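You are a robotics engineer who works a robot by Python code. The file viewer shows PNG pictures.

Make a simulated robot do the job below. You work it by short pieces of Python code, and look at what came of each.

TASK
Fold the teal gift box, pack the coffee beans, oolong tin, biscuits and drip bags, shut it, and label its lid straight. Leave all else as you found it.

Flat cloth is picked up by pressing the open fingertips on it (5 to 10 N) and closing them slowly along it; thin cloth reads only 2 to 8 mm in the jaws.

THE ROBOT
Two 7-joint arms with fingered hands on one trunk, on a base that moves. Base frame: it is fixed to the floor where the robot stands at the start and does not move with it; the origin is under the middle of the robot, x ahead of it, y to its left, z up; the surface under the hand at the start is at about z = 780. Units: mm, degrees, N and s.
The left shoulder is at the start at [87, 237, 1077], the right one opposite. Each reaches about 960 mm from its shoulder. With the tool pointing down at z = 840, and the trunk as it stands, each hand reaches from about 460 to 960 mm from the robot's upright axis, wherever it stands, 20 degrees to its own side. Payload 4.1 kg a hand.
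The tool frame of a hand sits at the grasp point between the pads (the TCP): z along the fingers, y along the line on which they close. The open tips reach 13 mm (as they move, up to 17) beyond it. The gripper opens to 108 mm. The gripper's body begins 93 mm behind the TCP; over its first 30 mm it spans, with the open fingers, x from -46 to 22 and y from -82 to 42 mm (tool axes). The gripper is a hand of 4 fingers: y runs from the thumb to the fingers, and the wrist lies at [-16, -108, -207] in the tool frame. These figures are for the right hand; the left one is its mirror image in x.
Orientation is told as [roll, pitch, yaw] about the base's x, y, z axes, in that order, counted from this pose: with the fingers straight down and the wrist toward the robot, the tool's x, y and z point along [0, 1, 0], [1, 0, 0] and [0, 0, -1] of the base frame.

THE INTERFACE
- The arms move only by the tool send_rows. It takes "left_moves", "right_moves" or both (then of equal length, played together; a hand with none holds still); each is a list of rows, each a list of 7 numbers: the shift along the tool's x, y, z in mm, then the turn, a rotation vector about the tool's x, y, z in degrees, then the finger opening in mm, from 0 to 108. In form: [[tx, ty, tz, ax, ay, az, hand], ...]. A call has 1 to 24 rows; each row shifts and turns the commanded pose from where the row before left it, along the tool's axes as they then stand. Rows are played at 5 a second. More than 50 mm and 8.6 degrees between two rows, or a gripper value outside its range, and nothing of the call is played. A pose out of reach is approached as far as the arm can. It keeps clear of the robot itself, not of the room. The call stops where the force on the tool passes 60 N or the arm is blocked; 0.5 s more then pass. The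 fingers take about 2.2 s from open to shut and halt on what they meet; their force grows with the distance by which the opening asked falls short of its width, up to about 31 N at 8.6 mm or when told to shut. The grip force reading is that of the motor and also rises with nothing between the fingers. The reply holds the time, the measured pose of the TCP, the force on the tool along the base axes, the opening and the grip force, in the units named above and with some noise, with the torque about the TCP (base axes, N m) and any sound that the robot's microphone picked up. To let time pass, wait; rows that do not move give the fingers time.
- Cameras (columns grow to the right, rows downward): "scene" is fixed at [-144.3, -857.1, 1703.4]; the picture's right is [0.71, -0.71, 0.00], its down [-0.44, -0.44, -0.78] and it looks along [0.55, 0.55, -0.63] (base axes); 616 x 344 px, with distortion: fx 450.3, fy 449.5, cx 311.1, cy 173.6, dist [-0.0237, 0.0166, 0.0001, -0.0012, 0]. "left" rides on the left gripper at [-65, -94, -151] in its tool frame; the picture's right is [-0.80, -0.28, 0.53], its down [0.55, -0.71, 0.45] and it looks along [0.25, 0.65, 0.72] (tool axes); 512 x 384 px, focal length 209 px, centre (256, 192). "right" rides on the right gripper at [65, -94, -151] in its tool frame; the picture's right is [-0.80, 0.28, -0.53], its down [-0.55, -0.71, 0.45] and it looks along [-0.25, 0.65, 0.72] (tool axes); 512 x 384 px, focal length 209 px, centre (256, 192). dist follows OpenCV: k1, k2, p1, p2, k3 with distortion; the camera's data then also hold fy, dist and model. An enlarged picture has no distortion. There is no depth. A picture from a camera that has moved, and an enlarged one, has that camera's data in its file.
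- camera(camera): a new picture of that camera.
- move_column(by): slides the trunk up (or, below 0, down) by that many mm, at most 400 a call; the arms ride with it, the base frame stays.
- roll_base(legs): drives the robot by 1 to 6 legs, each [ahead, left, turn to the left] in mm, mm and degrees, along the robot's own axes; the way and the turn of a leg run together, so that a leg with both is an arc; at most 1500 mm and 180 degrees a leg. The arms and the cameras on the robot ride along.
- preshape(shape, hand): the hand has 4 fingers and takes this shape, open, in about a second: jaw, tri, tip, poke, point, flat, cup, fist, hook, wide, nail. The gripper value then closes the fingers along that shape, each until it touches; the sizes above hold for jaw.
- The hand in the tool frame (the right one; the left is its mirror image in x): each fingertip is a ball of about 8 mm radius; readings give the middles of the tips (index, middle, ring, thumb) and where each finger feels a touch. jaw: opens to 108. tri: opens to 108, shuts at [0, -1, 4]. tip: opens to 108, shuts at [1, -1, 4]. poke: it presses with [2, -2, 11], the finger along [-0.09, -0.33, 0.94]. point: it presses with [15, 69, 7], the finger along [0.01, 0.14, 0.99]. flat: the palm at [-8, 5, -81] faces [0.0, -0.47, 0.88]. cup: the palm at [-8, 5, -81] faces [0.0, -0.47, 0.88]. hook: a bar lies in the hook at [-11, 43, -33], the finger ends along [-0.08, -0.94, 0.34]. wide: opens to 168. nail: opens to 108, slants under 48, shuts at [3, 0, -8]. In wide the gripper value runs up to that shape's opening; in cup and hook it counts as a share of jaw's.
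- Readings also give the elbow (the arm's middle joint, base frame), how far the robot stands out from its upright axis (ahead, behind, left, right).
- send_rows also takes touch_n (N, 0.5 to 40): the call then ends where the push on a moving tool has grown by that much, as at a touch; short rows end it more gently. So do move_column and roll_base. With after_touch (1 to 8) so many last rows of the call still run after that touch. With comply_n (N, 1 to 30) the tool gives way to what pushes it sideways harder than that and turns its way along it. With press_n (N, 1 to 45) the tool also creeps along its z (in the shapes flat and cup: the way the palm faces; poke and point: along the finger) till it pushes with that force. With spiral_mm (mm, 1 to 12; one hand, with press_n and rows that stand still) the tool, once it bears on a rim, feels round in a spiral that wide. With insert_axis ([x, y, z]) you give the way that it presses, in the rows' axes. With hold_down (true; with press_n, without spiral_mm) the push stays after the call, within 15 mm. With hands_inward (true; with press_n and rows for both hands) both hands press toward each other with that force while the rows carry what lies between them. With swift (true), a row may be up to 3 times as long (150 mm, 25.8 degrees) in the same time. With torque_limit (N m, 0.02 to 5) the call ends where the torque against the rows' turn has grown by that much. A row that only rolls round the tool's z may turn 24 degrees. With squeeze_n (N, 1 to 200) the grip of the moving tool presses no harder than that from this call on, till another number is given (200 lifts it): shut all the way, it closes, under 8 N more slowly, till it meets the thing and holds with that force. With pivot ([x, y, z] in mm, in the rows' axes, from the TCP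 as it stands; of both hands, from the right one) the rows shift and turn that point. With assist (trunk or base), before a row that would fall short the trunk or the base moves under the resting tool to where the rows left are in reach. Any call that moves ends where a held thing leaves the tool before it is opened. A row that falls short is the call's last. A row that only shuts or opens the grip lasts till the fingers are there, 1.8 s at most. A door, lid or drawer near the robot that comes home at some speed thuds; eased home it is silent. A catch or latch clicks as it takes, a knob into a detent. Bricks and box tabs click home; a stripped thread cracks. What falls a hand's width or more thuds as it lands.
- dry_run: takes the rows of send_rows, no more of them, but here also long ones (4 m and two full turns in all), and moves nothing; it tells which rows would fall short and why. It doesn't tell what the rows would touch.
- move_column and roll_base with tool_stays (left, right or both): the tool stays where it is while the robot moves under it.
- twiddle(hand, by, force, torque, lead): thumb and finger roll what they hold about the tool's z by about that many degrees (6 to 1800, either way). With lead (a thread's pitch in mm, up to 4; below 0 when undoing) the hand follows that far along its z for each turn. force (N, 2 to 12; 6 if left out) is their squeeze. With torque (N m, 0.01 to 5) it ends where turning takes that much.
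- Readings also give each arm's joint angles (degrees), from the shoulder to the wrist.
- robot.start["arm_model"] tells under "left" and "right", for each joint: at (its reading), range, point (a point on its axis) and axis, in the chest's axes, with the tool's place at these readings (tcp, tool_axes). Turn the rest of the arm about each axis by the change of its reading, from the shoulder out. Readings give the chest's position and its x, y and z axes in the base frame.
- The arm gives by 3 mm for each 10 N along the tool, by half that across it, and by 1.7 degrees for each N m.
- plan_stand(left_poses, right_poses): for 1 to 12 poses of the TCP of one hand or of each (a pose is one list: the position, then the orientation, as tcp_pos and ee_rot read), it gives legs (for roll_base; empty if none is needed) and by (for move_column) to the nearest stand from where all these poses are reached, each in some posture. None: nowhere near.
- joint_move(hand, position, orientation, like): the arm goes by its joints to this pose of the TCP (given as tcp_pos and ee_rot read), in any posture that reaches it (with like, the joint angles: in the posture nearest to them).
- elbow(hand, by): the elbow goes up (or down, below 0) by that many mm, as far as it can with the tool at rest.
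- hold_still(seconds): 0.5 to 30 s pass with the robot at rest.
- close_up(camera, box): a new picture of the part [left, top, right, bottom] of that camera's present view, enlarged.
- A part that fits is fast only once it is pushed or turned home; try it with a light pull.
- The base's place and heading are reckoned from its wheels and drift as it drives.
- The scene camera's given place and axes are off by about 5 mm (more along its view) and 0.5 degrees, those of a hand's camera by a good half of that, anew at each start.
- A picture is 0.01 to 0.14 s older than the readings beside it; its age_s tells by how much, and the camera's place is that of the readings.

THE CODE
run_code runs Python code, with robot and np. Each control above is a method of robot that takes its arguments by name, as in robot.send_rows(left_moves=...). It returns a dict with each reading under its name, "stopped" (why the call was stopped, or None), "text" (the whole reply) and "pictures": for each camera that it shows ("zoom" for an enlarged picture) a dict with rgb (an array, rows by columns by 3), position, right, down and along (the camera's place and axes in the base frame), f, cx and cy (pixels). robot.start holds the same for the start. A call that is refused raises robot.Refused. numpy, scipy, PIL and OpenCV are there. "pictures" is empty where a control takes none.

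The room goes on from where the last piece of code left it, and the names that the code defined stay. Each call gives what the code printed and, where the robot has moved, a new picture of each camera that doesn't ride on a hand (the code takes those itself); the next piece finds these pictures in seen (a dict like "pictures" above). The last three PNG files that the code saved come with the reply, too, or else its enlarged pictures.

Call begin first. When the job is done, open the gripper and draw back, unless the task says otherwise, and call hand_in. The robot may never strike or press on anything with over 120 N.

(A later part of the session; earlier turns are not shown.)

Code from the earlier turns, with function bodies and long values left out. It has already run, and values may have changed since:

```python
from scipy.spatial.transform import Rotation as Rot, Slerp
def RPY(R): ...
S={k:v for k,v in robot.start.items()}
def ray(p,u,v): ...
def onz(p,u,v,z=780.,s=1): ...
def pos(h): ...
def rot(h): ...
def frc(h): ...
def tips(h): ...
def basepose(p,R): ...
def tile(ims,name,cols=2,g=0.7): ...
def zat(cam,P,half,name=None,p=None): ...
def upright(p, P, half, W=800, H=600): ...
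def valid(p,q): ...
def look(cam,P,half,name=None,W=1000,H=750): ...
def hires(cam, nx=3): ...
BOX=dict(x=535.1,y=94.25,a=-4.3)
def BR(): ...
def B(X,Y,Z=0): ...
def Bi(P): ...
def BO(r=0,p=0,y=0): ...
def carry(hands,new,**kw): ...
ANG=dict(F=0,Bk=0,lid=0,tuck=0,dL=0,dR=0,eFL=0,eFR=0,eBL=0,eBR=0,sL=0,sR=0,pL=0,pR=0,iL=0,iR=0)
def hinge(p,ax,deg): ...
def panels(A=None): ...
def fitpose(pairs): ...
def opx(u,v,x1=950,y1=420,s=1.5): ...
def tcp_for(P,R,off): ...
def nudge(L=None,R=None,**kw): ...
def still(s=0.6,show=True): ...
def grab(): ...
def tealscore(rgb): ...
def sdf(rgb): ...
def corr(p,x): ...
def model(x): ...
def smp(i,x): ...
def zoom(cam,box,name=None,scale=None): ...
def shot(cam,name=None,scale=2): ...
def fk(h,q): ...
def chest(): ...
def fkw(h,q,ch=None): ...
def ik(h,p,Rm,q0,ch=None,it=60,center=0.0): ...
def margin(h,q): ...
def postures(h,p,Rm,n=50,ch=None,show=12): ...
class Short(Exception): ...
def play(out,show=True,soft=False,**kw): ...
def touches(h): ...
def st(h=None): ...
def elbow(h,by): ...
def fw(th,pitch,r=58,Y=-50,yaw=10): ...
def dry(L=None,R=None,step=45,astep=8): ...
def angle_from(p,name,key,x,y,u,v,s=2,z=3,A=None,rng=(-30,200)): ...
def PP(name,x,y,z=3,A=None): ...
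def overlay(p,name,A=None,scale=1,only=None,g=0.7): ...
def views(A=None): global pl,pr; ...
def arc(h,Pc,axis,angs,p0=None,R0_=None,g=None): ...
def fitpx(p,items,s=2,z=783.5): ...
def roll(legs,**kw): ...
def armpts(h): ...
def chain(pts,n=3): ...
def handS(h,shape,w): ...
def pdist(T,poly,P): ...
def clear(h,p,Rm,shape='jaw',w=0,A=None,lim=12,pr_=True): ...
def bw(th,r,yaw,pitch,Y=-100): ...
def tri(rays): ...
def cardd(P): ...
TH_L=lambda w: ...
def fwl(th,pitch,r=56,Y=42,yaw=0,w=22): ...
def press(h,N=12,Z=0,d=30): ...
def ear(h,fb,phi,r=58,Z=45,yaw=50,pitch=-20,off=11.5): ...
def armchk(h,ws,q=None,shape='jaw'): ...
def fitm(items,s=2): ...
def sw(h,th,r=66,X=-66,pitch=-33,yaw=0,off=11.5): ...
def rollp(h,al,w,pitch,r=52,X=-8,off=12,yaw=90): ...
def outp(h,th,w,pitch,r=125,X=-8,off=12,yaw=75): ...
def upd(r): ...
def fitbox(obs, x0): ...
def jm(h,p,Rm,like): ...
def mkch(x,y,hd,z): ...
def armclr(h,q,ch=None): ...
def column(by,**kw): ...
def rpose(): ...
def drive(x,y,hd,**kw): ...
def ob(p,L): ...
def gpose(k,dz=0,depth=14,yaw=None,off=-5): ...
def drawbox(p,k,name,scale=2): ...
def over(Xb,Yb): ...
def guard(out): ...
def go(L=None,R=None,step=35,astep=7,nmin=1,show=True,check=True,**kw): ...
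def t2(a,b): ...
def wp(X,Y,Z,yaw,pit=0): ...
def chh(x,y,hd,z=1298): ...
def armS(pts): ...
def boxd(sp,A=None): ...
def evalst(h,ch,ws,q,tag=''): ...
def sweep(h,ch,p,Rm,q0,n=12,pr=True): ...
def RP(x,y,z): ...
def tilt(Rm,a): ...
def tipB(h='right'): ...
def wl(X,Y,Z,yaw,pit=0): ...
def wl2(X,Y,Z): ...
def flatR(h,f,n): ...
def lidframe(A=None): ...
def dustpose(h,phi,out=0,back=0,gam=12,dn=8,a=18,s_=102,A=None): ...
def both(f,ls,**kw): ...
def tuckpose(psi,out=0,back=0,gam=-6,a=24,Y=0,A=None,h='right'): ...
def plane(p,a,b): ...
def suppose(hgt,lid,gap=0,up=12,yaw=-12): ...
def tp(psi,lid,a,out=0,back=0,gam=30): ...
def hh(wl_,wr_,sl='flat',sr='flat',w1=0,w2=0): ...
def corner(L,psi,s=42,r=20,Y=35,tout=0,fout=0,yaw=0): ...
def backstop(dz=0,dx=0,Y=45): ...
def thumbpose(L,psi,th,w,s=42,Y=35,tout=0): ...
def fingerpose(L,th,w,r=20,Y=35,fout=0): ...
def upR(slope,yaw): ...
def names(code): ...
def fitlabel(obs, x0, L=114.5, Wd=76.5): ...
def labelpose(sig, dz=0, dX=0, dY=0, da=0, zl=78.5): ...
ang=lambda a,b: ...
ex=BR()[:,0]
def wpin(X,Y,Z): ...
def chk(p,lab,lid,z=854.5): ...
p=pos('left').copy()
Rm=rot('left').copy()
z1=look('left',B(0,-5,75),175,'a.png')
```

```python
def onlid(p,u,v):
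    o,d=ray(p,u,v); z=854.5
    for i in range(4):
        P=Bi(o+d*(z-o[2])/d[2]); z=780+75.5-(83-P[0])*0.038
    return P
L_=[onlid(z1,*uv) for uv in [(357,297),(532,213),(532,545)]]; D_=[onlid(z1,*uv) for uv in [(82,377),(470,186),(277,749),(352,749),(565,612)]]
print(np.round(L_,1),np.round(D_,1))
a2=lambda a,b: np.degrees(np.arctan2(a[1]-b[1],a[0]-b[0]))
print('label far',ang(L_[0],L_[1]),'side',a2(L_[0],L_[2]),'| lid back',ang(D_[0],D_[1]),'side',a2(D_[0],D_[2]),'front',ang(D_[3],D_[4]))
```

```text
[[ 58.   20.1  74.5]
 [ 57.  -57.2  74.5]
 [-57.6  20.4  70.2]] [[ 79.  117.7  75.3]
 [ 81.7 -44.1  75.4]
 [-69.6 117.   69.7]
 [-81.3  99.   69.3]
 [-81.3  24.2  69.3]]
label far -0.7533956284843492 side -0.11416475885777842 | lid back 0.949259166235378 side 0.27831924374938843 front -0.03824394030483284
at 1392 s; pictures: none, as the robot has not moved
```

```python
go(L=[((395,60,1010),upR(40,3),20)],show=False)
def wpin(X,Y,Z): 
    Rm=BO(0,-9,55); return (tcp_for(B(X,Y,Z),Rm,[15,68,0.]),Rm,104)
def pressto(N=9):
    for i in range(4):
        still(0.5,False); f=frc('right')[2]
        if f>N-1.5: break
        go(R=[(pos('right')-[0,0,min(5,(N-f)*0.7+1)],None,104)],show=False)
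    still(1.0,False); print(tipB(),'F',frc('right').round(1),touches('right'))
pressto()
for X,Y in [(0,-19),(-46,-19),(-46,8),(-46,-46),(0,-46),(0,8),(46,8),(46,-46),(23,-19),(-23,-19)]:
    t=tipB(); go(R=[(pos('right')+[0,0,16],None,104)],step=6,show=False)
    zl=75.5-(83-X)*0.038+3+8
    go(R=[wpin(X,Y,zl+9)],step=20,show=False)
    go(R=[wpin(X,Y,zl-8)],step=2.5,touch_n=3,show=False)
    pressto()
go(R=[(pos('right')+[0,0,20],None,104),((470,-200,960),(0,-15,55),104)],step=15)
z1=look('left',B(0,-5,75),175,'a.png')
z2=look('right',B(0,-5,75),175,'b.png')
```

```text
[ 49.3 -19.7  80.4] F [-0.8  0.2  9.3]  [[15.4, 67.1, 3.5], -, -, -]
[  1.  -19.   81.2] F [-1.7 -1.2 11. ]  [[14.8, 68.8, 4.2], -, -, -]
[-45.3 -18.3  79.9] F [-1.  -2.2 11. ]  [[14.7, 67.0, 5.0], -, -, -]
[-46.9   7.9  79. ] F [ 0.9 -1.2  8.9]  [[14.8, 66.8, 4.2], -, -, -]
[-46.4 -43.5  79.4] F [-0.6 -1.7  9.2]  [[14.5, 68.4, 4.0], -, -, -]
[  1.2 -47.   80.1] F [-0.5 -1.2 10. ]  [[15.1, 66.8, 4.3], -, -, -]
[ 0.2  7.1 81.7] F [-0.8 -0.8  8.7]  [[15.5, 68.7, 4.1], -, -, -]
[45.7  9.1 81.6] F [-1.3 -1.5  9.8]  [[14.5, 67.1, 5.4], -, -, -]
[ 47.9 -46.2  82. ] F [-2.3 -1.   9.5]  [[16.7, 68.1, 4.5], -, -, -]
[ 23.1 -18.2  82. ] F [-0.5 -0.3 10.7]  [[14.6, 66.4, 3.5], -, -, -]
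[-22.3 -19.2  81.2] F [-1.4 -1.5 10.6]  [[14.1, 67.6, 3.9], -, -, -]
R p [ 470.9 -197.6  955.7] rpy [  0.  -13.5  55. ] F [-0.  -0.1 -0.4] w 0.1 gf 0.1 j [  86   60 -108  109   38   -9   56] elb [ 190. -569. 1277.] T -
at 1478 s; pictures: scene, a.png, b.png
```

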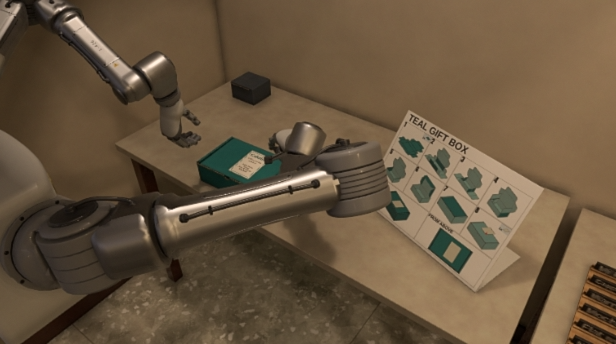

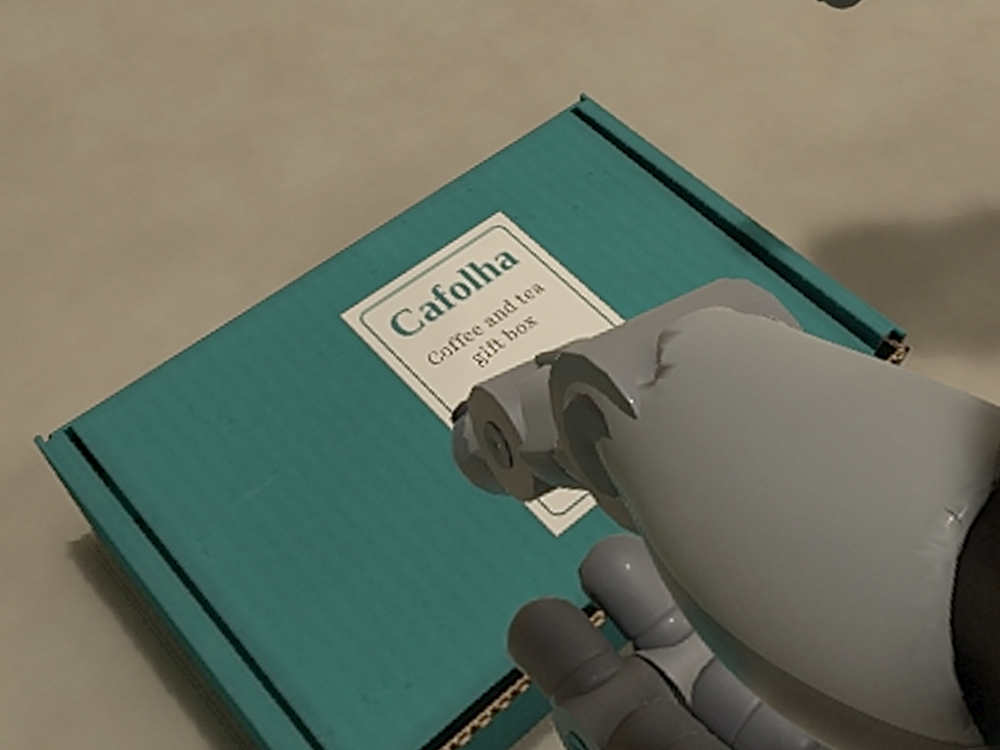

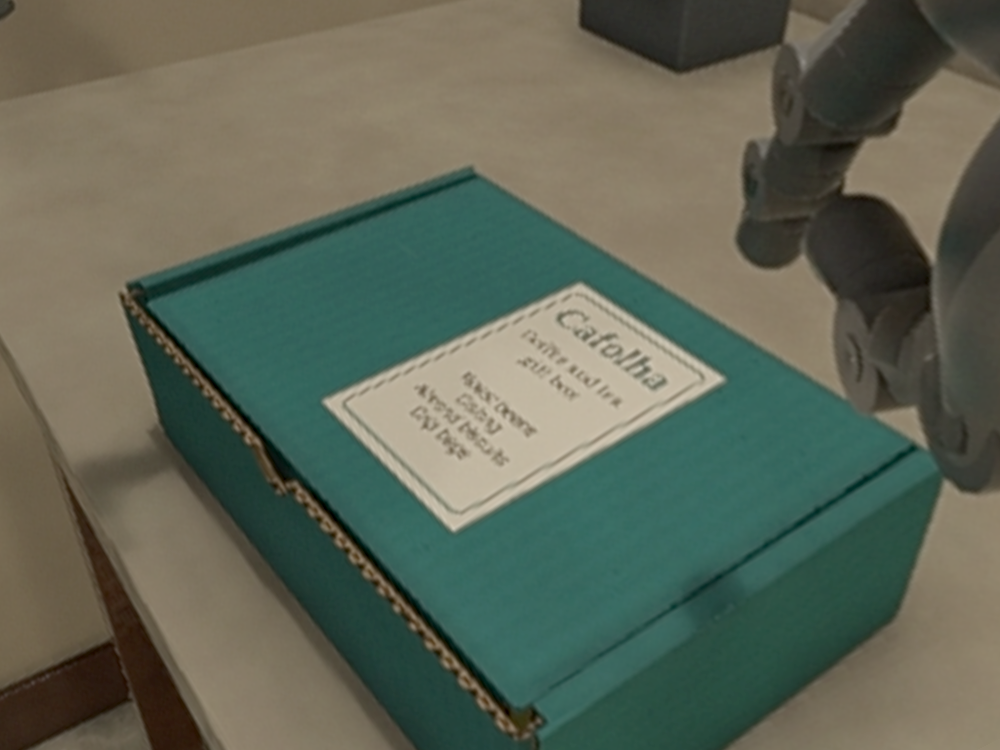

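```python
def rub(Y):
    X=-48; zl=75.5-(83-X)*0.038+11
    go(R=[wpin(X,Y,zl+22)],step=25,show=False); go(R=[wpin(X,Y,zl+6)],step=8,show=False)
    go(R=[wpin(X,Y,zl-10)],step=2.5,touch_n=3,show=False); pressto(7)
    p=pos('right').copy(); f0=frc('right')[2]
    r=go(R=[(p+ex*95+[0,0,3.0-f0*0.3],None,104)],step=5,show=False); print(tipB(),frc('right').round(1))
    go(R=[(pos('right')+[0,0,22],None,104)],step=6,show=False)
rub(8)
go(R=[((470,-200,960),(0,-15,55),104)],step=20,show=False)
z2b=look('right',B(0,-5,75),175,'b.png')
z1b=look('left',B(0,-5,75),175,'a.png')
```

```text
[-47.6   8.1  80.2] F [-1.3 -0.5  7.2]  [[15.0, 66.9, 4.6], -, -, -]
[47.8 11.4 80.2] [-2.4  0.1  6.3]
at 1493 s; pictures: scene, b.png, a.png
```

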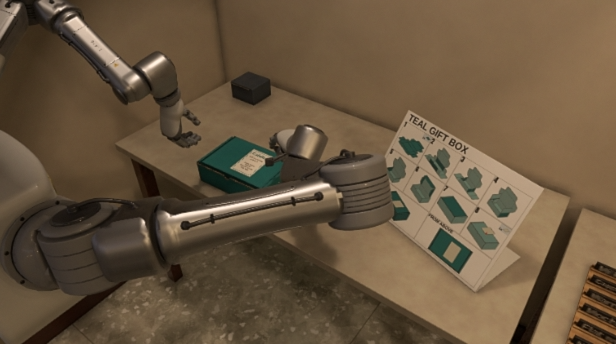

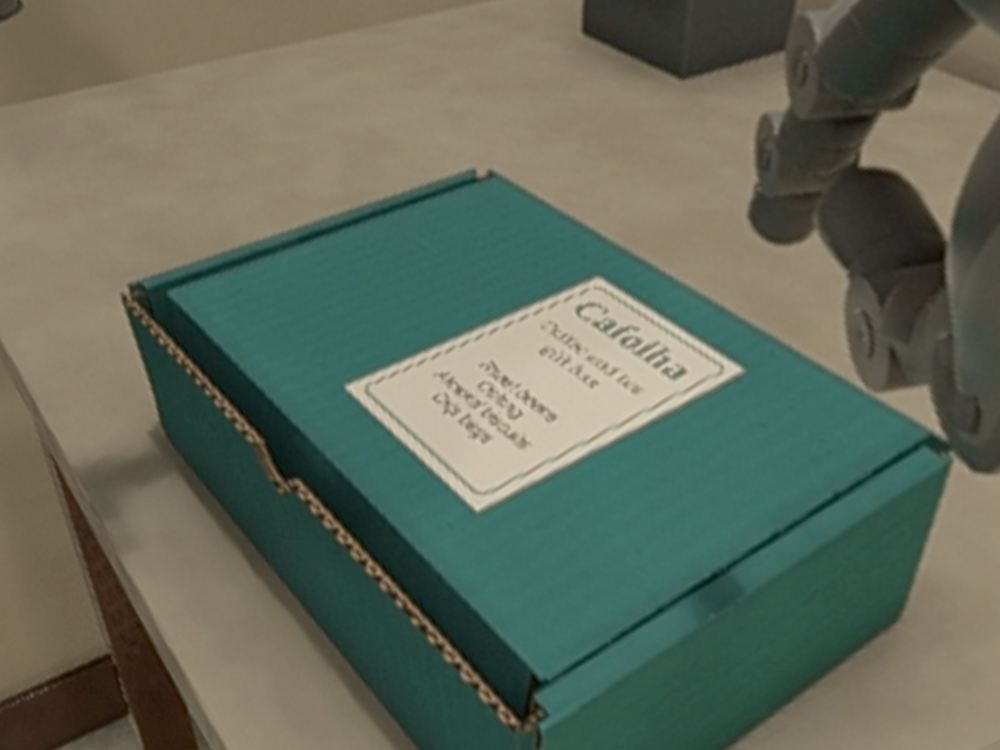

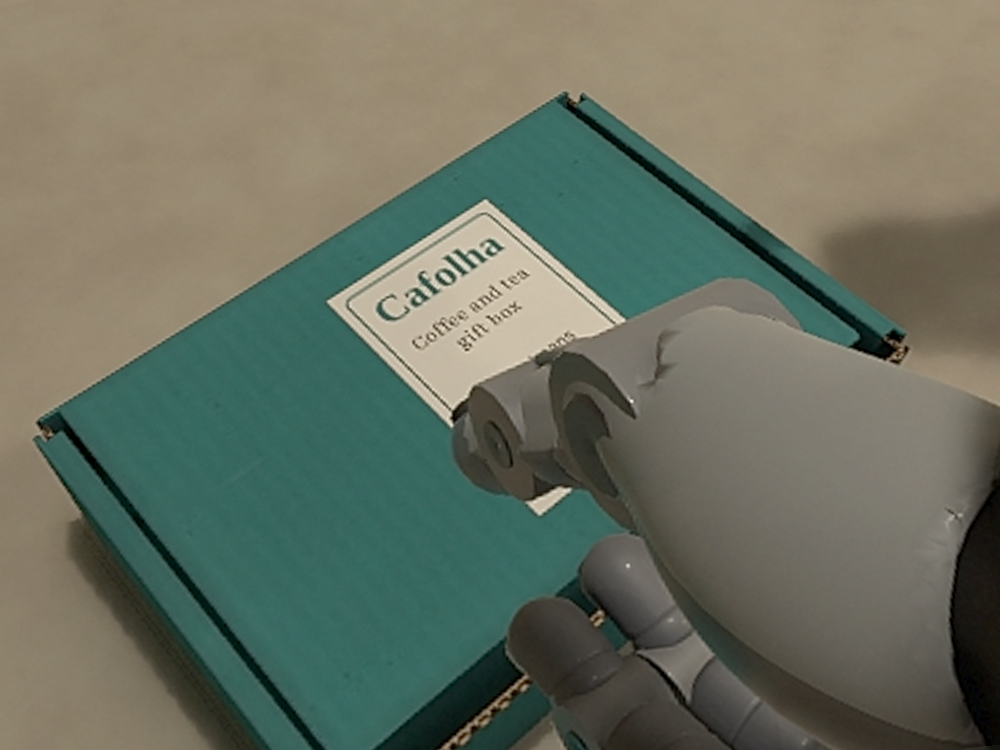

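```python
z1,z2=z1b,z2b
for n,a,b in [('bkL',(36,423),(490,168)),('sideL',(34,439),(474,169)),('bkR',(565,92),(945,438)),('sideR',(584,93),(951,456)),('labBL',(326,302),(598,275)),('labBR',(486,199),(746,370)),('frontR',(906,355),(520,728))]:
    P,e=t2(a,b); print(n,Bi(P).round(1),e)
Rf=upR(25,BOX['a']); 
def wfront(X,Z=52): return (tcp_for(B(X,0,Z),Rf,[9,8,4]),Rf,0)
Rb=BO(0,0,50)
def wback(X,Z=66): return (tcp_for(B(X,0,Z),Rb,[15,68,0]),Rb,104)
clear('left',*wfront(-95)[:2],'jaw',0,ANG,lim=15); clear('right',*wback(95)[:2],'point',0,ANG,lim=15)
armchk('left',[wfront(-125,120),wfront(-100)]); armchk('right',[wback(110,120),wback(110),wback(93)],shape='point')
dry(R=[wback(110,120),wback(110)])
```

```text
bkL [ 91.5 126.1  75.1] [1.6, 1.6]
sideL [ 85.5 129.8  75.3] [1.2, 1.2]
bkR [  90.7 -120.9   76.8] [1.3, 1.3]
sideR [  85.4 -127.    76.1] [1.3, 1.3]
labBL [66.8 21.5 77.1] [1.6, 1.6]
labBR [ 67.3 -56.3  76.1] [1.6, 1.6]
frontR [ -85.1 -122.3   71.7] [2.7, 2.7]
  clr l idx/F:2 idx/tuck:6 mid/F:2 mid/tuck:6 ring/F:5 ring/tuck:10 thb/F:-5 thb/lid:6 thb/tuck:1
  clr r mid/Bk:6 mid/lid:3 ring/Bk:7 ring/lid:4 idx/Bk:0 idx/lid:3 thb/Bk:10 thb/lid:6
   q [  90   42 -113  129   42  -70  -54] e0.000 mg 15 card 427 tbl - lwall 307 bwall 632 elb [ 259.  261. 1265.]
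   q [  83   38 -116  119   36  -65  -55] e0.000 mg 25 card 401 tbl - lwall 316 bwall 607 elb [ 263.  252. 1214.]
   q [ 101   16 -147   57   37   22   98] e0.045 mg 0 card 278 tbl 241 lwall 637 bwall 393 elb [ 275. -293. 1280.]
   q [  94   14 -147   51   36   22   97] e0.000 mg 0 card 253 tbl 184 lwall 637 bwall 393 elb [ 277. -294. 1229.]
   q [  96   17 -143   58   34   17   95] e0.000 mg 4 card 261 tbl 184 lwall 638 bwall 410 elb [ 279. -309. 1244.]
DRY: every row is in reach
at 1493 s; pictures: scene
```

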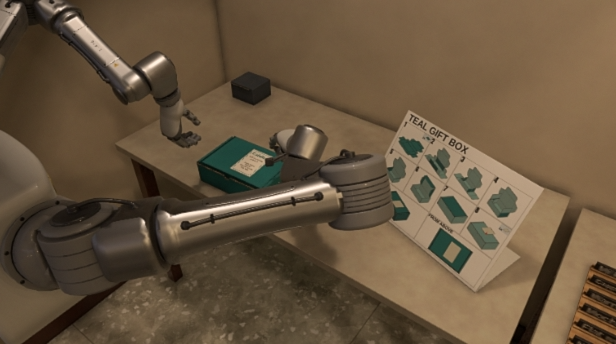

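```python
st()
```

```text
L p [ 394.9   61.5 1011.2] rpy [  -0.4   50.3 -177.2] F [-0.6 -0.5  0.7] w 18.2 gf 0.0 j [ 105   59 -107  132   79  -62  -82] elb [ 196.  333. 1375.] T -
R p [ 468.4 -202.   960.2] rpy [  0.2 -15.4  54.7] F [ 0.4  0.2 -0.4] w 0.2 gf 0.0 j [  83   62 -104  110   37   -9   55] elb [ 182. -582. 1268.] T -
at 1493 s; pictures: none, as the robot has not moved
```

```python
z1=look('scene',B(0,0,60),190,'a.png')
z2=look('right',B(0,0,60),190,'b.png')
z3=look('left',B(0,0,60),190,'c.png')
print(Rf.round(2),Rb.round(2),RPY(Rb))
```

```text
[[ 0.06 -0.42  0.9 ]
 [-1.   -0.02  0.05]
 [ 0.   -0.91 -0.42]] [[-0.8  0.6  0. ]
 [ 0.6  0.8  0. ]
 [ 0.   0.  -1. ]] [ 0.    0.   53.35]
at 1493 s; pictures: a.png, b.png, c.png
```

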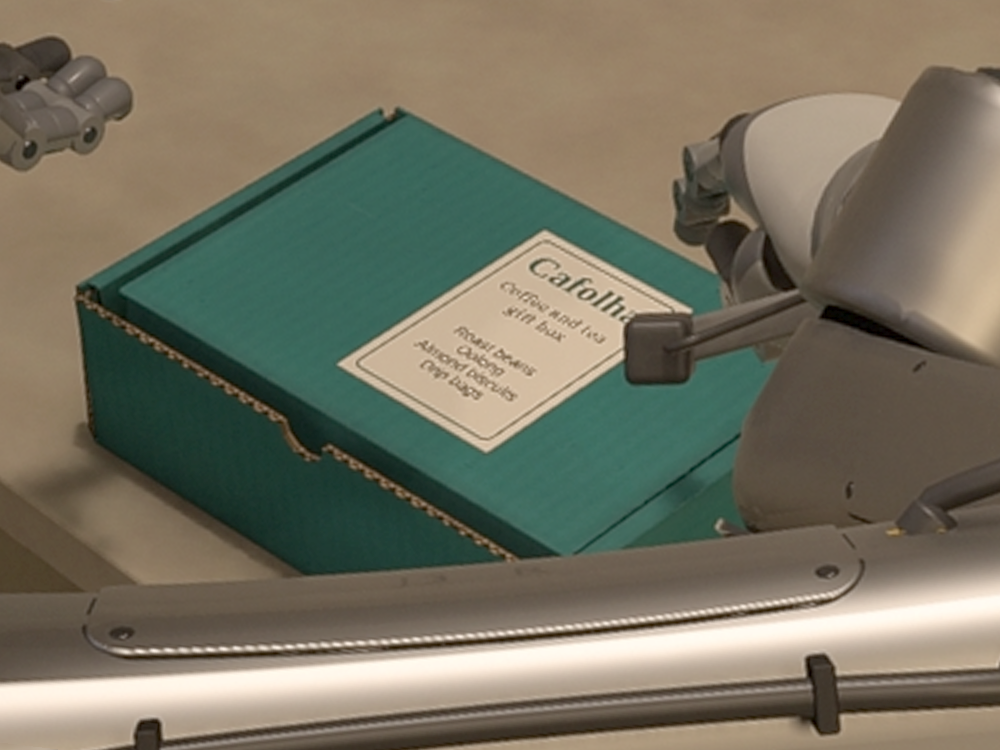

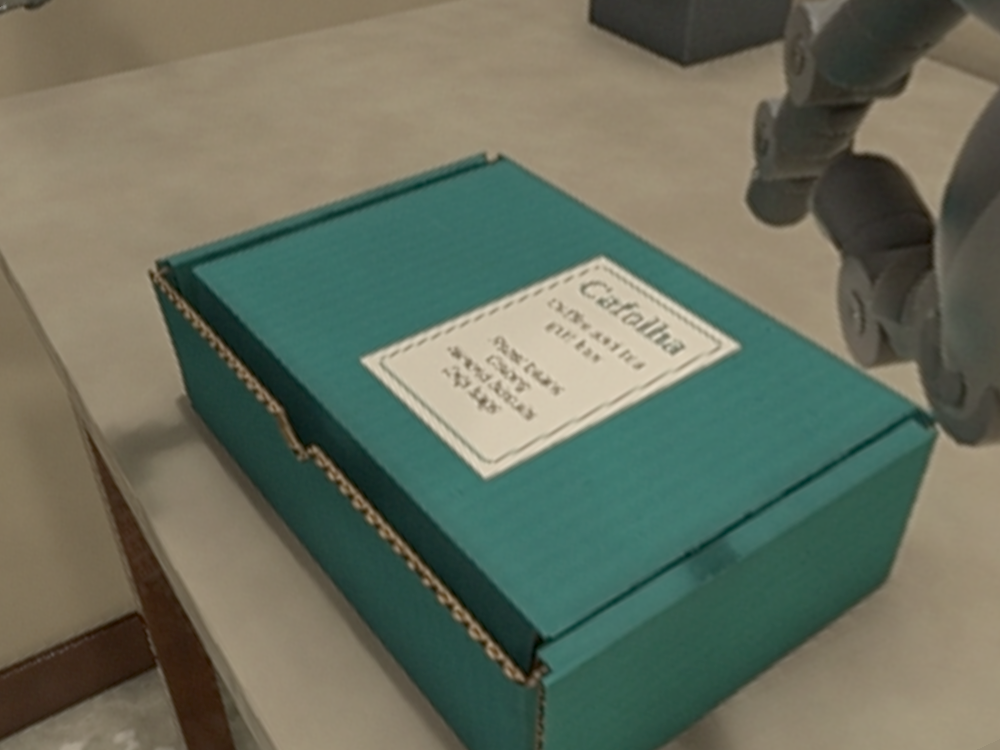

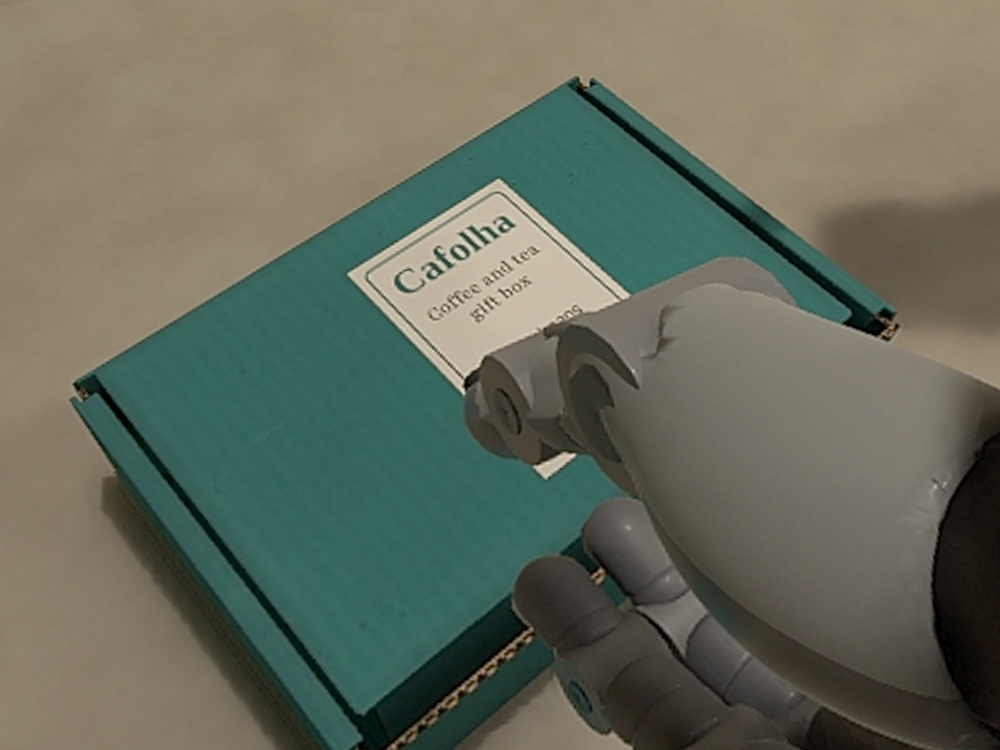

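```python
wl=[wfront(-125,130),wfront(-112,52),wfront(-100,52)]
armchk('left',wl)
for w in wl: clear('left',w[0],w[1],'jaw',0,ANG,15)
wr=[wback(110,130),wback(110,69),wback(93,69)]
armchk('right',wr,shape='point')
for w in wr: clear('right',w[0],w[1],'point',104,ANG,15)
print(hh.__doc__)
```

```text
q [  91   42 -113  130   43  -70  -54] e0.000 mg 14 card 429 tbl - lwall 306 bwall 632 elb [ 258.  262. 1274.]
   q [  83   38 -116  121   35  -67  -54] e0.000 mg 23 card 408 tbl - lwall 315 bwall 619 elb [ 263.  253. 1212.]
   q [  84   38 -116  119   36  -65  -55] e0.000 mg 25 card 401 tbl - lwall 316 bwall 607 elb [ 263.  252. 1214.]
  clr l 
  clr l thb/F:12
  clr l idx/F:7 idx/tuck:11 mid/F:7 mid/tuck:11 ring/F:10 thb/F:0 thb/lid:11 thb/tuck:6
   q [ 102   16 -147   58   37   23   99] e0.045 mg 0 card 282 tbl 251 lwall 637 bwall 393 elb [ 274. -294. 1288.]
   q [  95   14 -147   51   35   22   98] e0.000 mg 0 card 254 tbl 187 lwall 637 bwall 393 elb [ 277. -295. 1232.]
   q [  96   17 -143   59   34   17   95] e0.000 mg 4 card 262 tbl 187 lwall 638 bwall 410 elb [ 279. -309. 1246.]
  clr r 
  clr r mid/Bk:10 mid/lid:7 ring/Bk:15 ring/lid:15 thb/Bk:12 thb/lid:10
  clr r mid/Bk:9 mid/lid:6 ring/Bk:10 ring/lid:7 idx/Bk:-2 idx/lid:1 thb/Bk:14 thb/lid:9
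None
at 1493 s; pictures: none, as the robot has not moved
```

```python
q0=np.array(S['right_joint angles'])
res=[]
for yw in (20,35,50,65):
  for pt in (-10,-5,0):
    for rl in (-10,0,10):
      Rm_=BO(rl,pt,yw); p_=tcp_for(B(93,0,68),Rm_,[15,68,0])
      q_=q0.copy()
      sl_=Slerp([0,1],Rot.from_matrix([rot('right'),Rm_]))
      for k in (0.33,0.66,1): q_,e_,pts_=ik('right',pos('right')+(p_-pos('right'))*k,sl_(k).as_matrix(),q_,it=20)
      c_=clear('right',p_,Rm_,'point',104,ANG,30,False)
      m_=min([c[2] for c in c_ if c[0]!='idx'] or [30])
      res.append((yw,pt,rl,round(margin('right',q_)),m_,round(e_,3),q_.round().astype(int)))
for r_ in res: print(r_)
```

```text
(20, -10, -10, 45, -2, np.float64(0.0), array([ 69,  22, -88,  80,  22, -56,  74]))
(20, -10, 0, 48, -6, np.float64(0.0), array([ 67,  25, -86,  80,  24, -46,  74]))
(20, -10, 10, 50, -9, np.float64(0.0), array([ 65,  27, -84,  79,  29, -36,  74]))
(20, -5, -10, 45, 4, np.float64(0.0), array([ 75,  22, -93,  79,  32, -55,  73]))
(20, -5, 0, 48, 0, np.float64(0.0), array([ 73,  25, -91,  80,  35, -45,  73]))
(20, -5, 10, 50, -8, np.float64(0.0), array([ 72,  27, -91,  79,  40, -35,  74]))
(20, 0, -10, 44, 8, np.float64(0.0), array([ 80,  21, -98,  77,  44, -53,  70]))
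(20, 0, 0, 47, 5, np.float64(0.0), array([ 79,  24, -97,  78,  47, -44,  71]))
(20, 0, 10, 50, -3, np.float64(0.0), array([ 79,  27, -97,  77,  53, -34,  71]))
(35, -10, -10, 50, -2, np.float64(0.0), array([ 71,  27, -92,  79,  26, -38,  63]))
(35, -10, 0, 52, -6, np.float64(0.0), array([ 73,  29, -95,  77,  35, -27,  62]))
(35, -10, 10, 45, -9, np.float64(0.0), array([  77,   29, -102,   74,   49,  -13,   61]))
(35, -5, -10, 48, 4, np.float64(0.0), array([ 78,  26, -99,  78,  37, -37,  62]))
(35, -5, 0, 44, 0, np.float64(0.0), array([  80,   27, -103,   76,   47,  -26,   61]))
(35, -5, 10, 33, -8, np.float64(0.0), array([  86,   26, -114,   73,   65,   -9,   59]))
(35, 0, -10, 41, 8, np.float64(0.0), array([  85,   24, -106,   77,   49,  -36,   59]))
(35, 0, 0, 35, 5, np.float64(0.0), array([  88,   24, -112,   75,   63,  -23,   57]))
(35, 0, 10, 0, -3, np.float64(0.003), array([ 101,   13, -147,   70,   81,   12,   73]))
(50, -10, -10, 44, -2, np.float64(0.0), array([  78,   28, -103,   74,   37,  -17,   52]))
(50, -10, 0, 27, -6, np.float64(0.0), array([  86,   25, -120,   69,   54,    1,   54]))
(50, -10, 10, 6, -8, np.float64(0.0), array([  91,   18, -141,   58,   61,   25,   70]))
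(50, -5, -10, 34, 4, np.float64(0.0), array([  85,   26, -113,   73,   48,  -15,   51]))
(50, -5, 0, 10, 0, np.float64(0.0), array([  95,   19, -137,   67,   66,    9,   59]))
(50, -5, 10, 0, -5, np.float64(0.007), array([  93,   15, -147,   54,   54,   28,   83]))
(50, 0, -10, 22, 8, np.float64(0.0), array([  94,   21, -125,   72,   65,  -11,   48]))
(50, 0, 0, 0, 5, np.float64(0.062), array([  99,   14, -147,   62,   55,   17,   81]))
(50, 0, 10, 0, -1, np.float64(0.015), array([  92,   14, -147,   47,   37,   32,  101]))
(65, -10, -10, 19, -2, np.float64(0.0), array([  88,   22, -128,   62,   49,   13,   50]))
(65, -10, 0, 0, -4, np.float64(0.0), array([  89,   14, -147,   47,   54,   35,   67]))
(65, -10, 10, 0, -4, np.float64(0.358), array([  84,   13, -147,   33,   53,   52,   82]))
(65, -5, -10, 7, 4, np.float64(0.0), array([  94,   18, -140,   61,   55,   16,   54]))
(65, -5, 0, 0, 1, np.float64(0.004), array([  89,   14, -147,   42,   41,   36,   80]))
(65, -5, 10, 0, 0, np.float64(0.409), array([  86,   12, -147,   33,   47,   52,   88]))
(65, 0, -10, 0, 8, np.float64(0.037), array([  97,   14, -147,   57,   48,   20,   68]))
(65, 0, 0, 0, 6, np.float64(0.005), array([  88,   12, -147,   35,   28,   40,   93]))
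(65, 0, 10, 0, 4, np.float64(0.451), array([  87,   11, -147,   28,   39,   55,   96]))
at 1493 s; pictures: none, as the robot has not moved
```

```python
Rb=BO(-10,0,35)
go(L=[wfront(-128,130),wfront(-114,52)],step=25)
still(0.6)
print(Bi(np.array(tips('left'))).round(1))
go(L=[wfront(-97,52)],step=2,touch_n=1.2)
still(0.6)
print(Bi(np.array(tips('left'))).round(1))
```

```text
L p [394.7 -11.3 841.4] rpy [   0.2   65.2 -176.5] F [ 0.2 -0.9  0. ] w 0.0 gf 5.3 j [  82   38 -115  122   34  -69  -54] elb [ 262.  256. 1209.] T -
L p [394.7 -11.4 841.7] rpy [   0.2   65.  -176.5] F [-0.1  0.2  0.2] w 0.0 gf 4.8 j [  82   38 -115  122   34  -68  -54] elb [ 263.  254. 1209.] T -
R p [ 468.2 -202.2  960.2] rpy [  0.2 -15.4  54.7] F [-0.3  0.8  0.3] w 0.2 gf 0.1 j [  83   62 -104  110   37   -9   55] elb [ 182. -582. 1268.] T -
[[-113.8   15.5   54.4]
 [-114.1   -2.    57.1]
 [-117.   -20.1   58.6]
 [-111.     9.3   65.6]]
L p [405.7 -10.4 840. ] rpy [   0.3   65.  -176.5] F [ 0.3 -0.6 -0.5] w 0.0 gf 4.6 j [  83   38 -115  120   35  -67  -55] elb [ 261.  256. 1208.] T -
  STOPPED: stopped in row 8 (left hand): the force on the tool changed by as much
L p [406.1 -10.1 840.1] rpy [   0.2   65.  -176.5] F [-0.   0.4 -0.4] w 0.0 gf 5.1 j [  83   38 -115  120   35  -67  -55] elb [ 261.  256. 1208.] T -
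R p [ 468.3 -202.1  960.2] rpy [  0.2 -15.4  54.7] F [-0.4  0.6 -0.5] w 0.2 gf 0.1 j [  83   62 -104  110   37   -9   55] elb [ 182. -582. 1268.] T -
[[-102.3   16.2   52.8]
 [-102.6   -1.3   55.5]
 [-105.6  -19.4   57. ]
 [ -99.5    9.9   64. ]]
at 1499 s; pictures: scene
```

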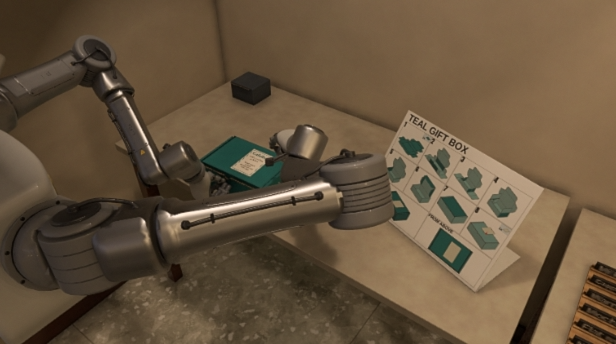

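```python
go(L=[wfront(-97.5,52)],step=1.5,touch_n=2.0)
still(0.6,False)
print(Bi(np.array(tips('left'))).round(1),touches('left'),frc('left'))
go(R=[wback(112,135)],step=25)
go(R=[wback(112,69)],step=10,touch_n=3)
still(0.6)
print(Bi(np.array(tips('right'))).round(1))
z2=look('right',B(20,0,60),170,'b.png')
z3=look('left',B(-60,0,60),170,'c.png')
```

```text
L p [407.3  -9.7 840.1] rpy [   0.3   65.  -176.5] F [-0.   0.5 -1.4] w 0.0 gf 5.2 j [  83   38 -115  120   35  -67  -55] elb [ 262.  257. 1210.] T -
  STOPPED: stopped in row 3 (left hand): the force on the tool changed by as much
[[-101.3   16.6   52.7]
 [-101.6   -0.9   55.4]
 [-104.6  -19.    56.9]
 [ -98.5   10.3   63.9]] - [ 0.16 -0.33 -0.5 ]
R p [578.7 -57.6 918.8] rpy [-9.9  0.3 38.3] F [ 0.2 -0.1  0.8] w 0.2 gf 0.1 j [  95   25 -111   78   62  -33   56] elb [ 275. -351. 1271.] T -
R p [578.5 -59.4 850. ] rpy [-9.9 -0.1 38.4] F [ 1.2 -0.5 -0.5] w 0.2 gf 0.1 j [  89   23 -112   74   54  -31   60] elb [ 279. -346. 1211.] T -
L p [407.6  -9.  839.8] rpy [   0.4   65.1 -176.4] F [ 0.5  0.1 -0.2] w 0.0 gf 5.2 j [  84   39 -114  121   36  -67  -55] elb [ 261.  256. 1207.] T -
R p [579.  -58.2 849.8] rpy [-9.9  0.  38.4] F [0.1 0.3 0.6] w 0.2 gf 0.0 j [  89   23 -111   74   54  -31   60] elb [ 280. -347. 1212.] T -
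[[112.8   0.4  67. ]
 [ 58.7 -56.1 126.2]
 [ 66.  -68.4 141.4]
 [ 85.3 -17.9  96.4]]
at 1506 s; pictures: scene, b.png, c.png
```

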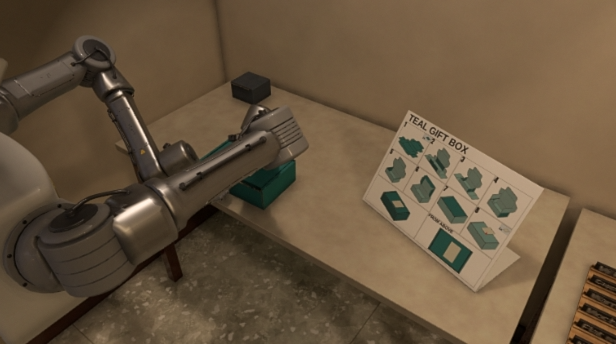

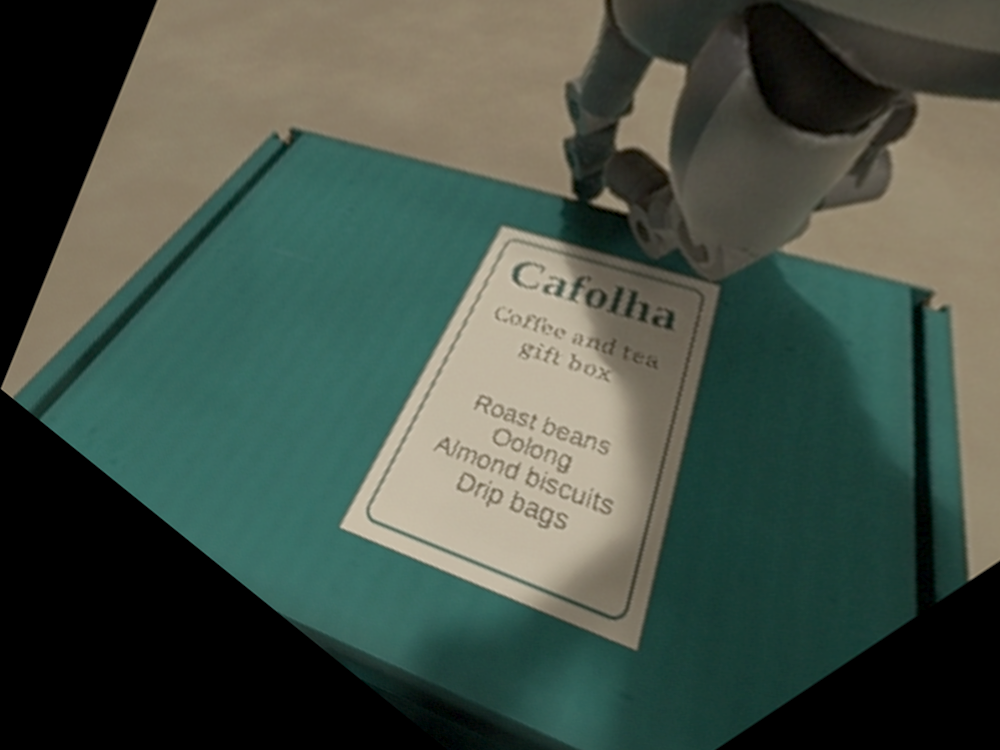

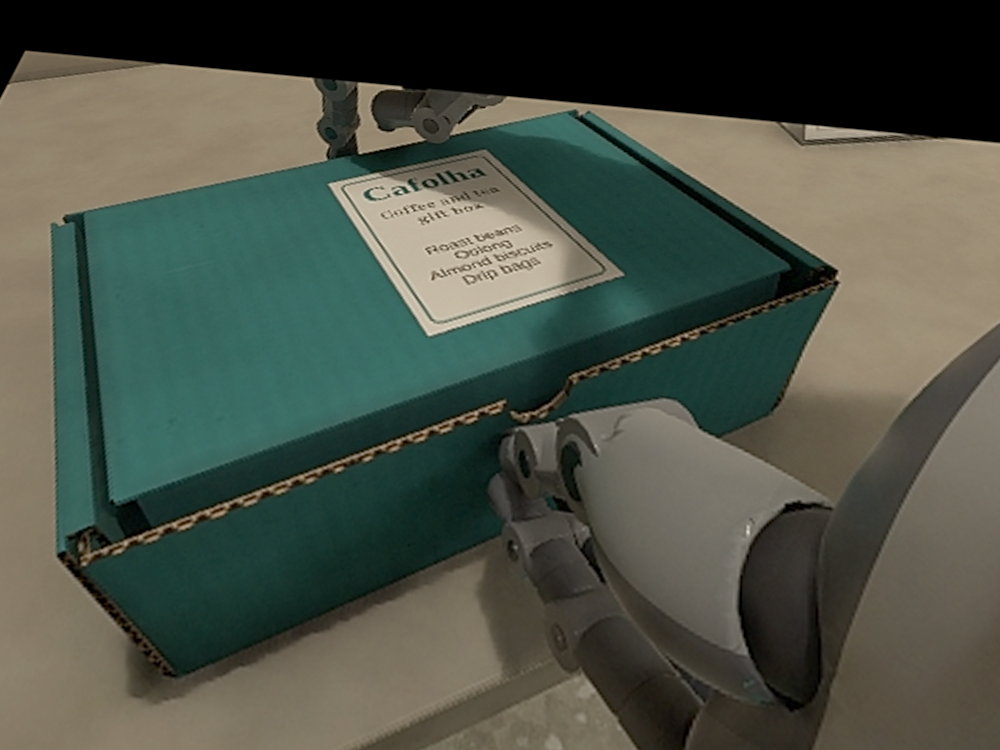

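```python
def sq():
    still(0.6,False); print('Rtip',tipB(),'FR',frc('right').round(1),touches('right'),'| Lthumb',Bi(np.array(tips('left')))[3].round(1),'FL',frc('left').round(1),touches('left'))
for X_ in (105,101,98,96):
    go(R=[wback(X_,69)],step=2,show=False); sq()
    if frc('right')[0]>7: break
z2=look('right',B(20,0,60),170,'b.png')
z3=look('left',B(-60,0,60),170,'c.png')
```

```text
Rtip [104.2  -0.5  68.6] FR [ 0.4 -0.7 -0.2] - | Lthumb [-98.   10.9  63.6] FL [ 1.2  0.1 -0.2] -
Rtip [100.3  -0.9  69.3] FR [ 0.3  0.3 -0.2] - | Lthumb [-98.   10.9  63.6] FL [-0.2 -0.1  0.2] -
Rtip [99.7 -1.  68.6] FR [0.5 0.8 0.3]  [[19.6, 61.0, -8.0], -, -, -] | Lthumb [-97.9  10.9  63.6] FL [ 0.5  0.3 -0.3] -
Rtip [94.8 -0.2 69.7] FR [ 2.1 -0.5  0.1]  [[17.8, 62.4, -7.4], -, -, -] | Lthumb [-98.1  10.8  63.6] FL [-0.3  0.   0. ] -
at 1513 s; pictures: scene, b.png, c.png
```

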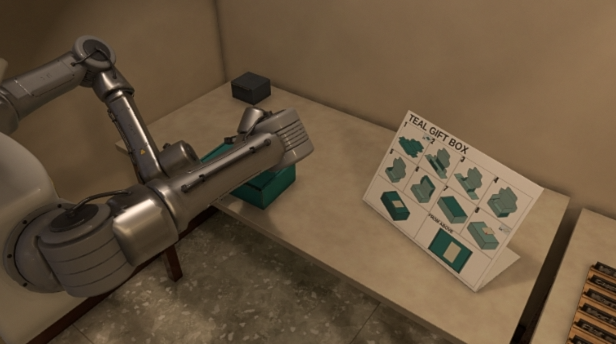

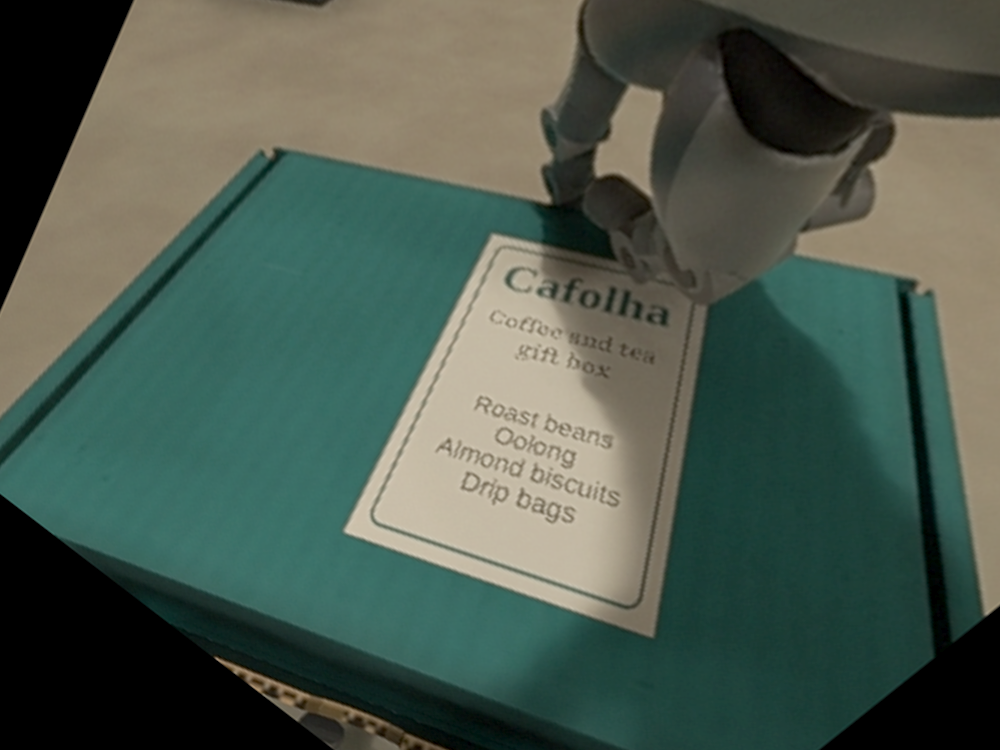

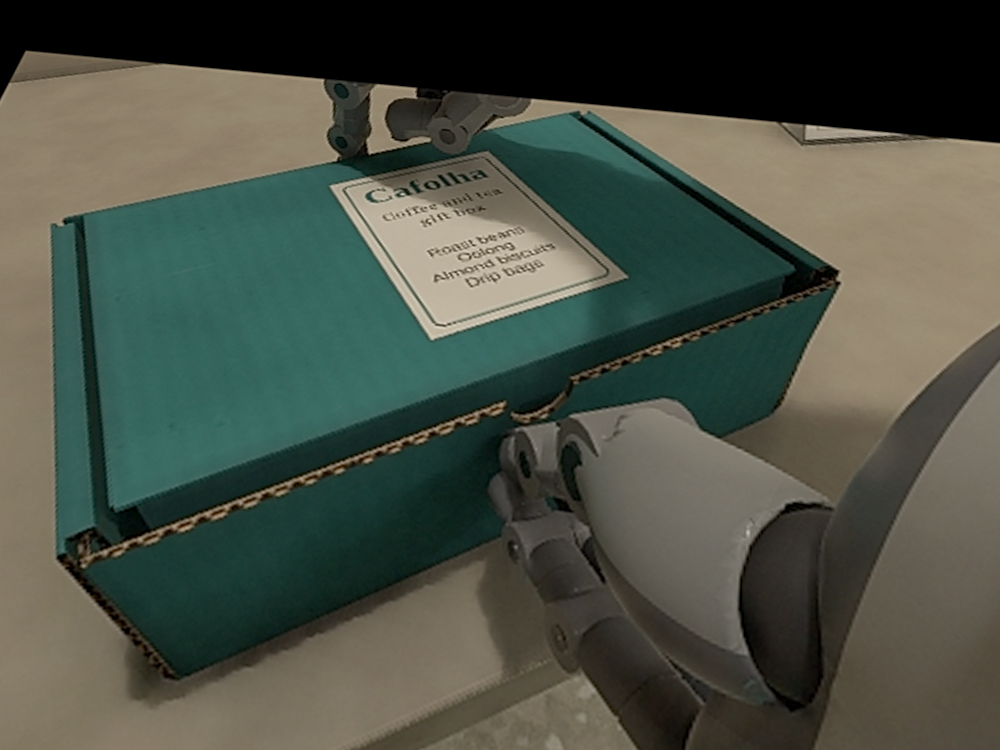

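```python
for X_ in (93,91,89,87,85):
    go(R=[wback(X_,69)],step=2,show=False); sq()
    if frc('right')[0]>6: break
z2=look('right',B(20,0,60),170,'b.png')
z3=look('left',B(-60,0,60),170,'c.png')
```

```text
Rtip [94.9  0.8 68.6] FR [ 2.4 -0.   2. ]  [[19.0, 61.9, -7.5], -, -, -] | Lthumb [-98.2  11.   63.7] FL [-0.9  0.1  0.4] -
Rtip [89.7 -1.3 68.9] FR [2.5 0.6 0.8]  [[18.0, 61.5, -7.2], -, -, -] | Lthumb [-98.4  10.9  63.7] FL [-2.3  0.4  0.5] -
Rtip [89.5  0.2 69. ] FR [ 2.8 -0.5  1.3]  [[18.1, 62.3, -8.2], -, -, -] | Lthumb [-98.4  10.9  63.7] FL [-1.6 -0.2  0.2] -
Rtip [87.1 -0.2 68.5] FR [5.9 0.5 0.4]  [[18.1, 62.4, -7.4], -, -, -] | Lthumb [-100.    11.9   64. ] FL [-2.1 -0.6  0.1] -
Rtip [83.7 -0.3 69.4] FR [5.7 0.7 0.5]  [[17.3, 61.9, -7.4], -, -, -] | Lthumb [-100.1   11.9   64.1] FL [-3.3 -0.5  1. ] -
at 1520 s; pictures: scene, b.png, c.png
```

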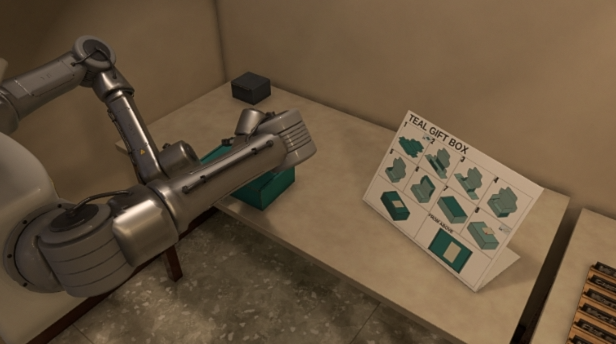

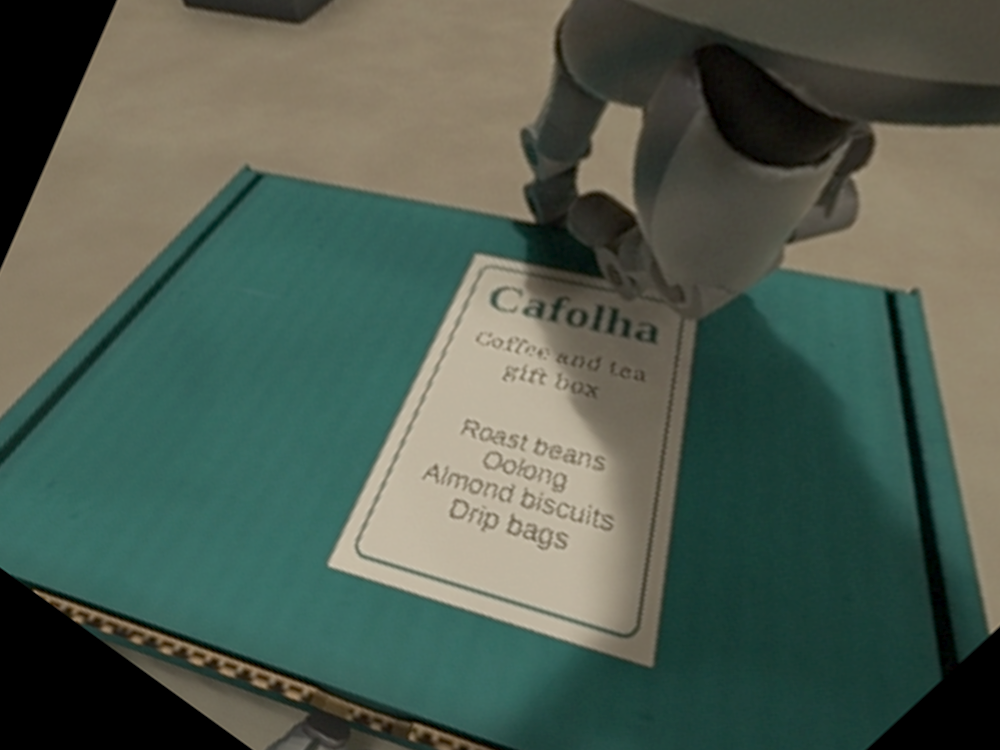

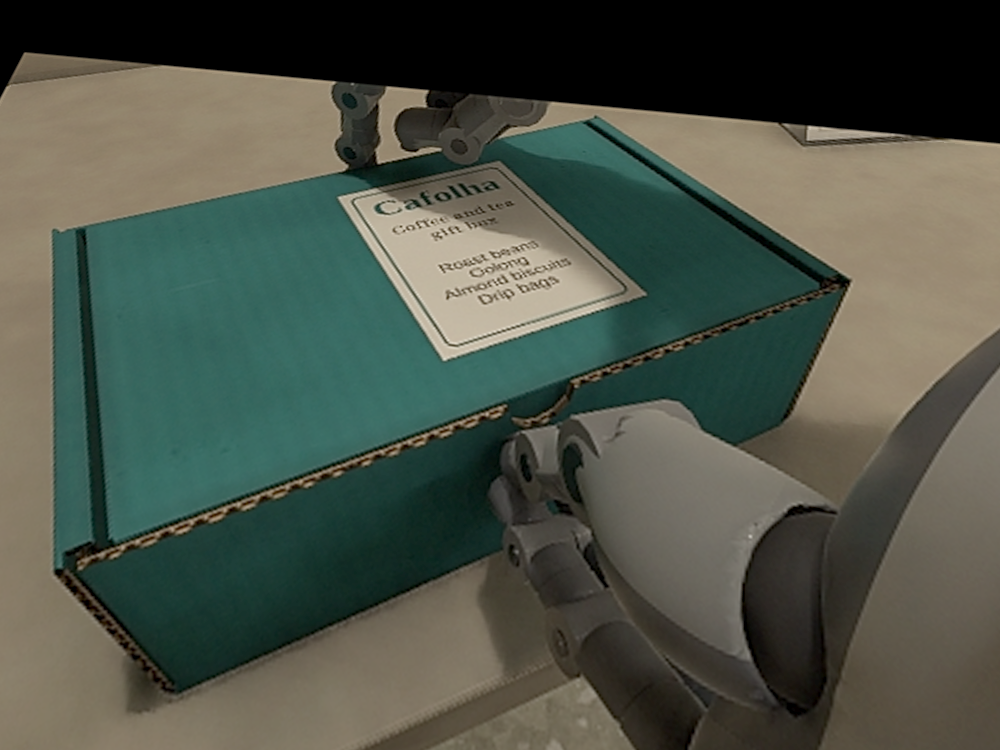

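```python
still(8,False); sq()
go(R=[wback(100,69)],step=2,show=False); sq()
go(L=[wfront(-110,52)],step=3,show=False); sq()
still(3,False)
z2=look('right',B(20,0,60),170,'b.png')
z3=look('left',B(-60,0,60),170,'c.png')
```

```text
Rtip [82.2 -0.8 70.1] FR [ 3.7 -0.7  2.2]  [[17.5, 62.6, -7.9], -, -, -] | Lthumb [-99.9  12.8  65.1] FL [-2.6  0.4  1.1] -
Rtip [100.    0.9  69.2] FR [-0.2  0.1 -1.2] - | Lthumb [-98.5  11.7  65.7] FL [-0.5  0.1 -0.5] -
Rtip [100.    0.9  69.2] FR [0.4 0.6 0.1] - | Lthumb [-106.8   11.1   62.1] FL [-0.7 -0.3  1. ] -
at 1536 s; pictures: scene, b.png, c.png
```

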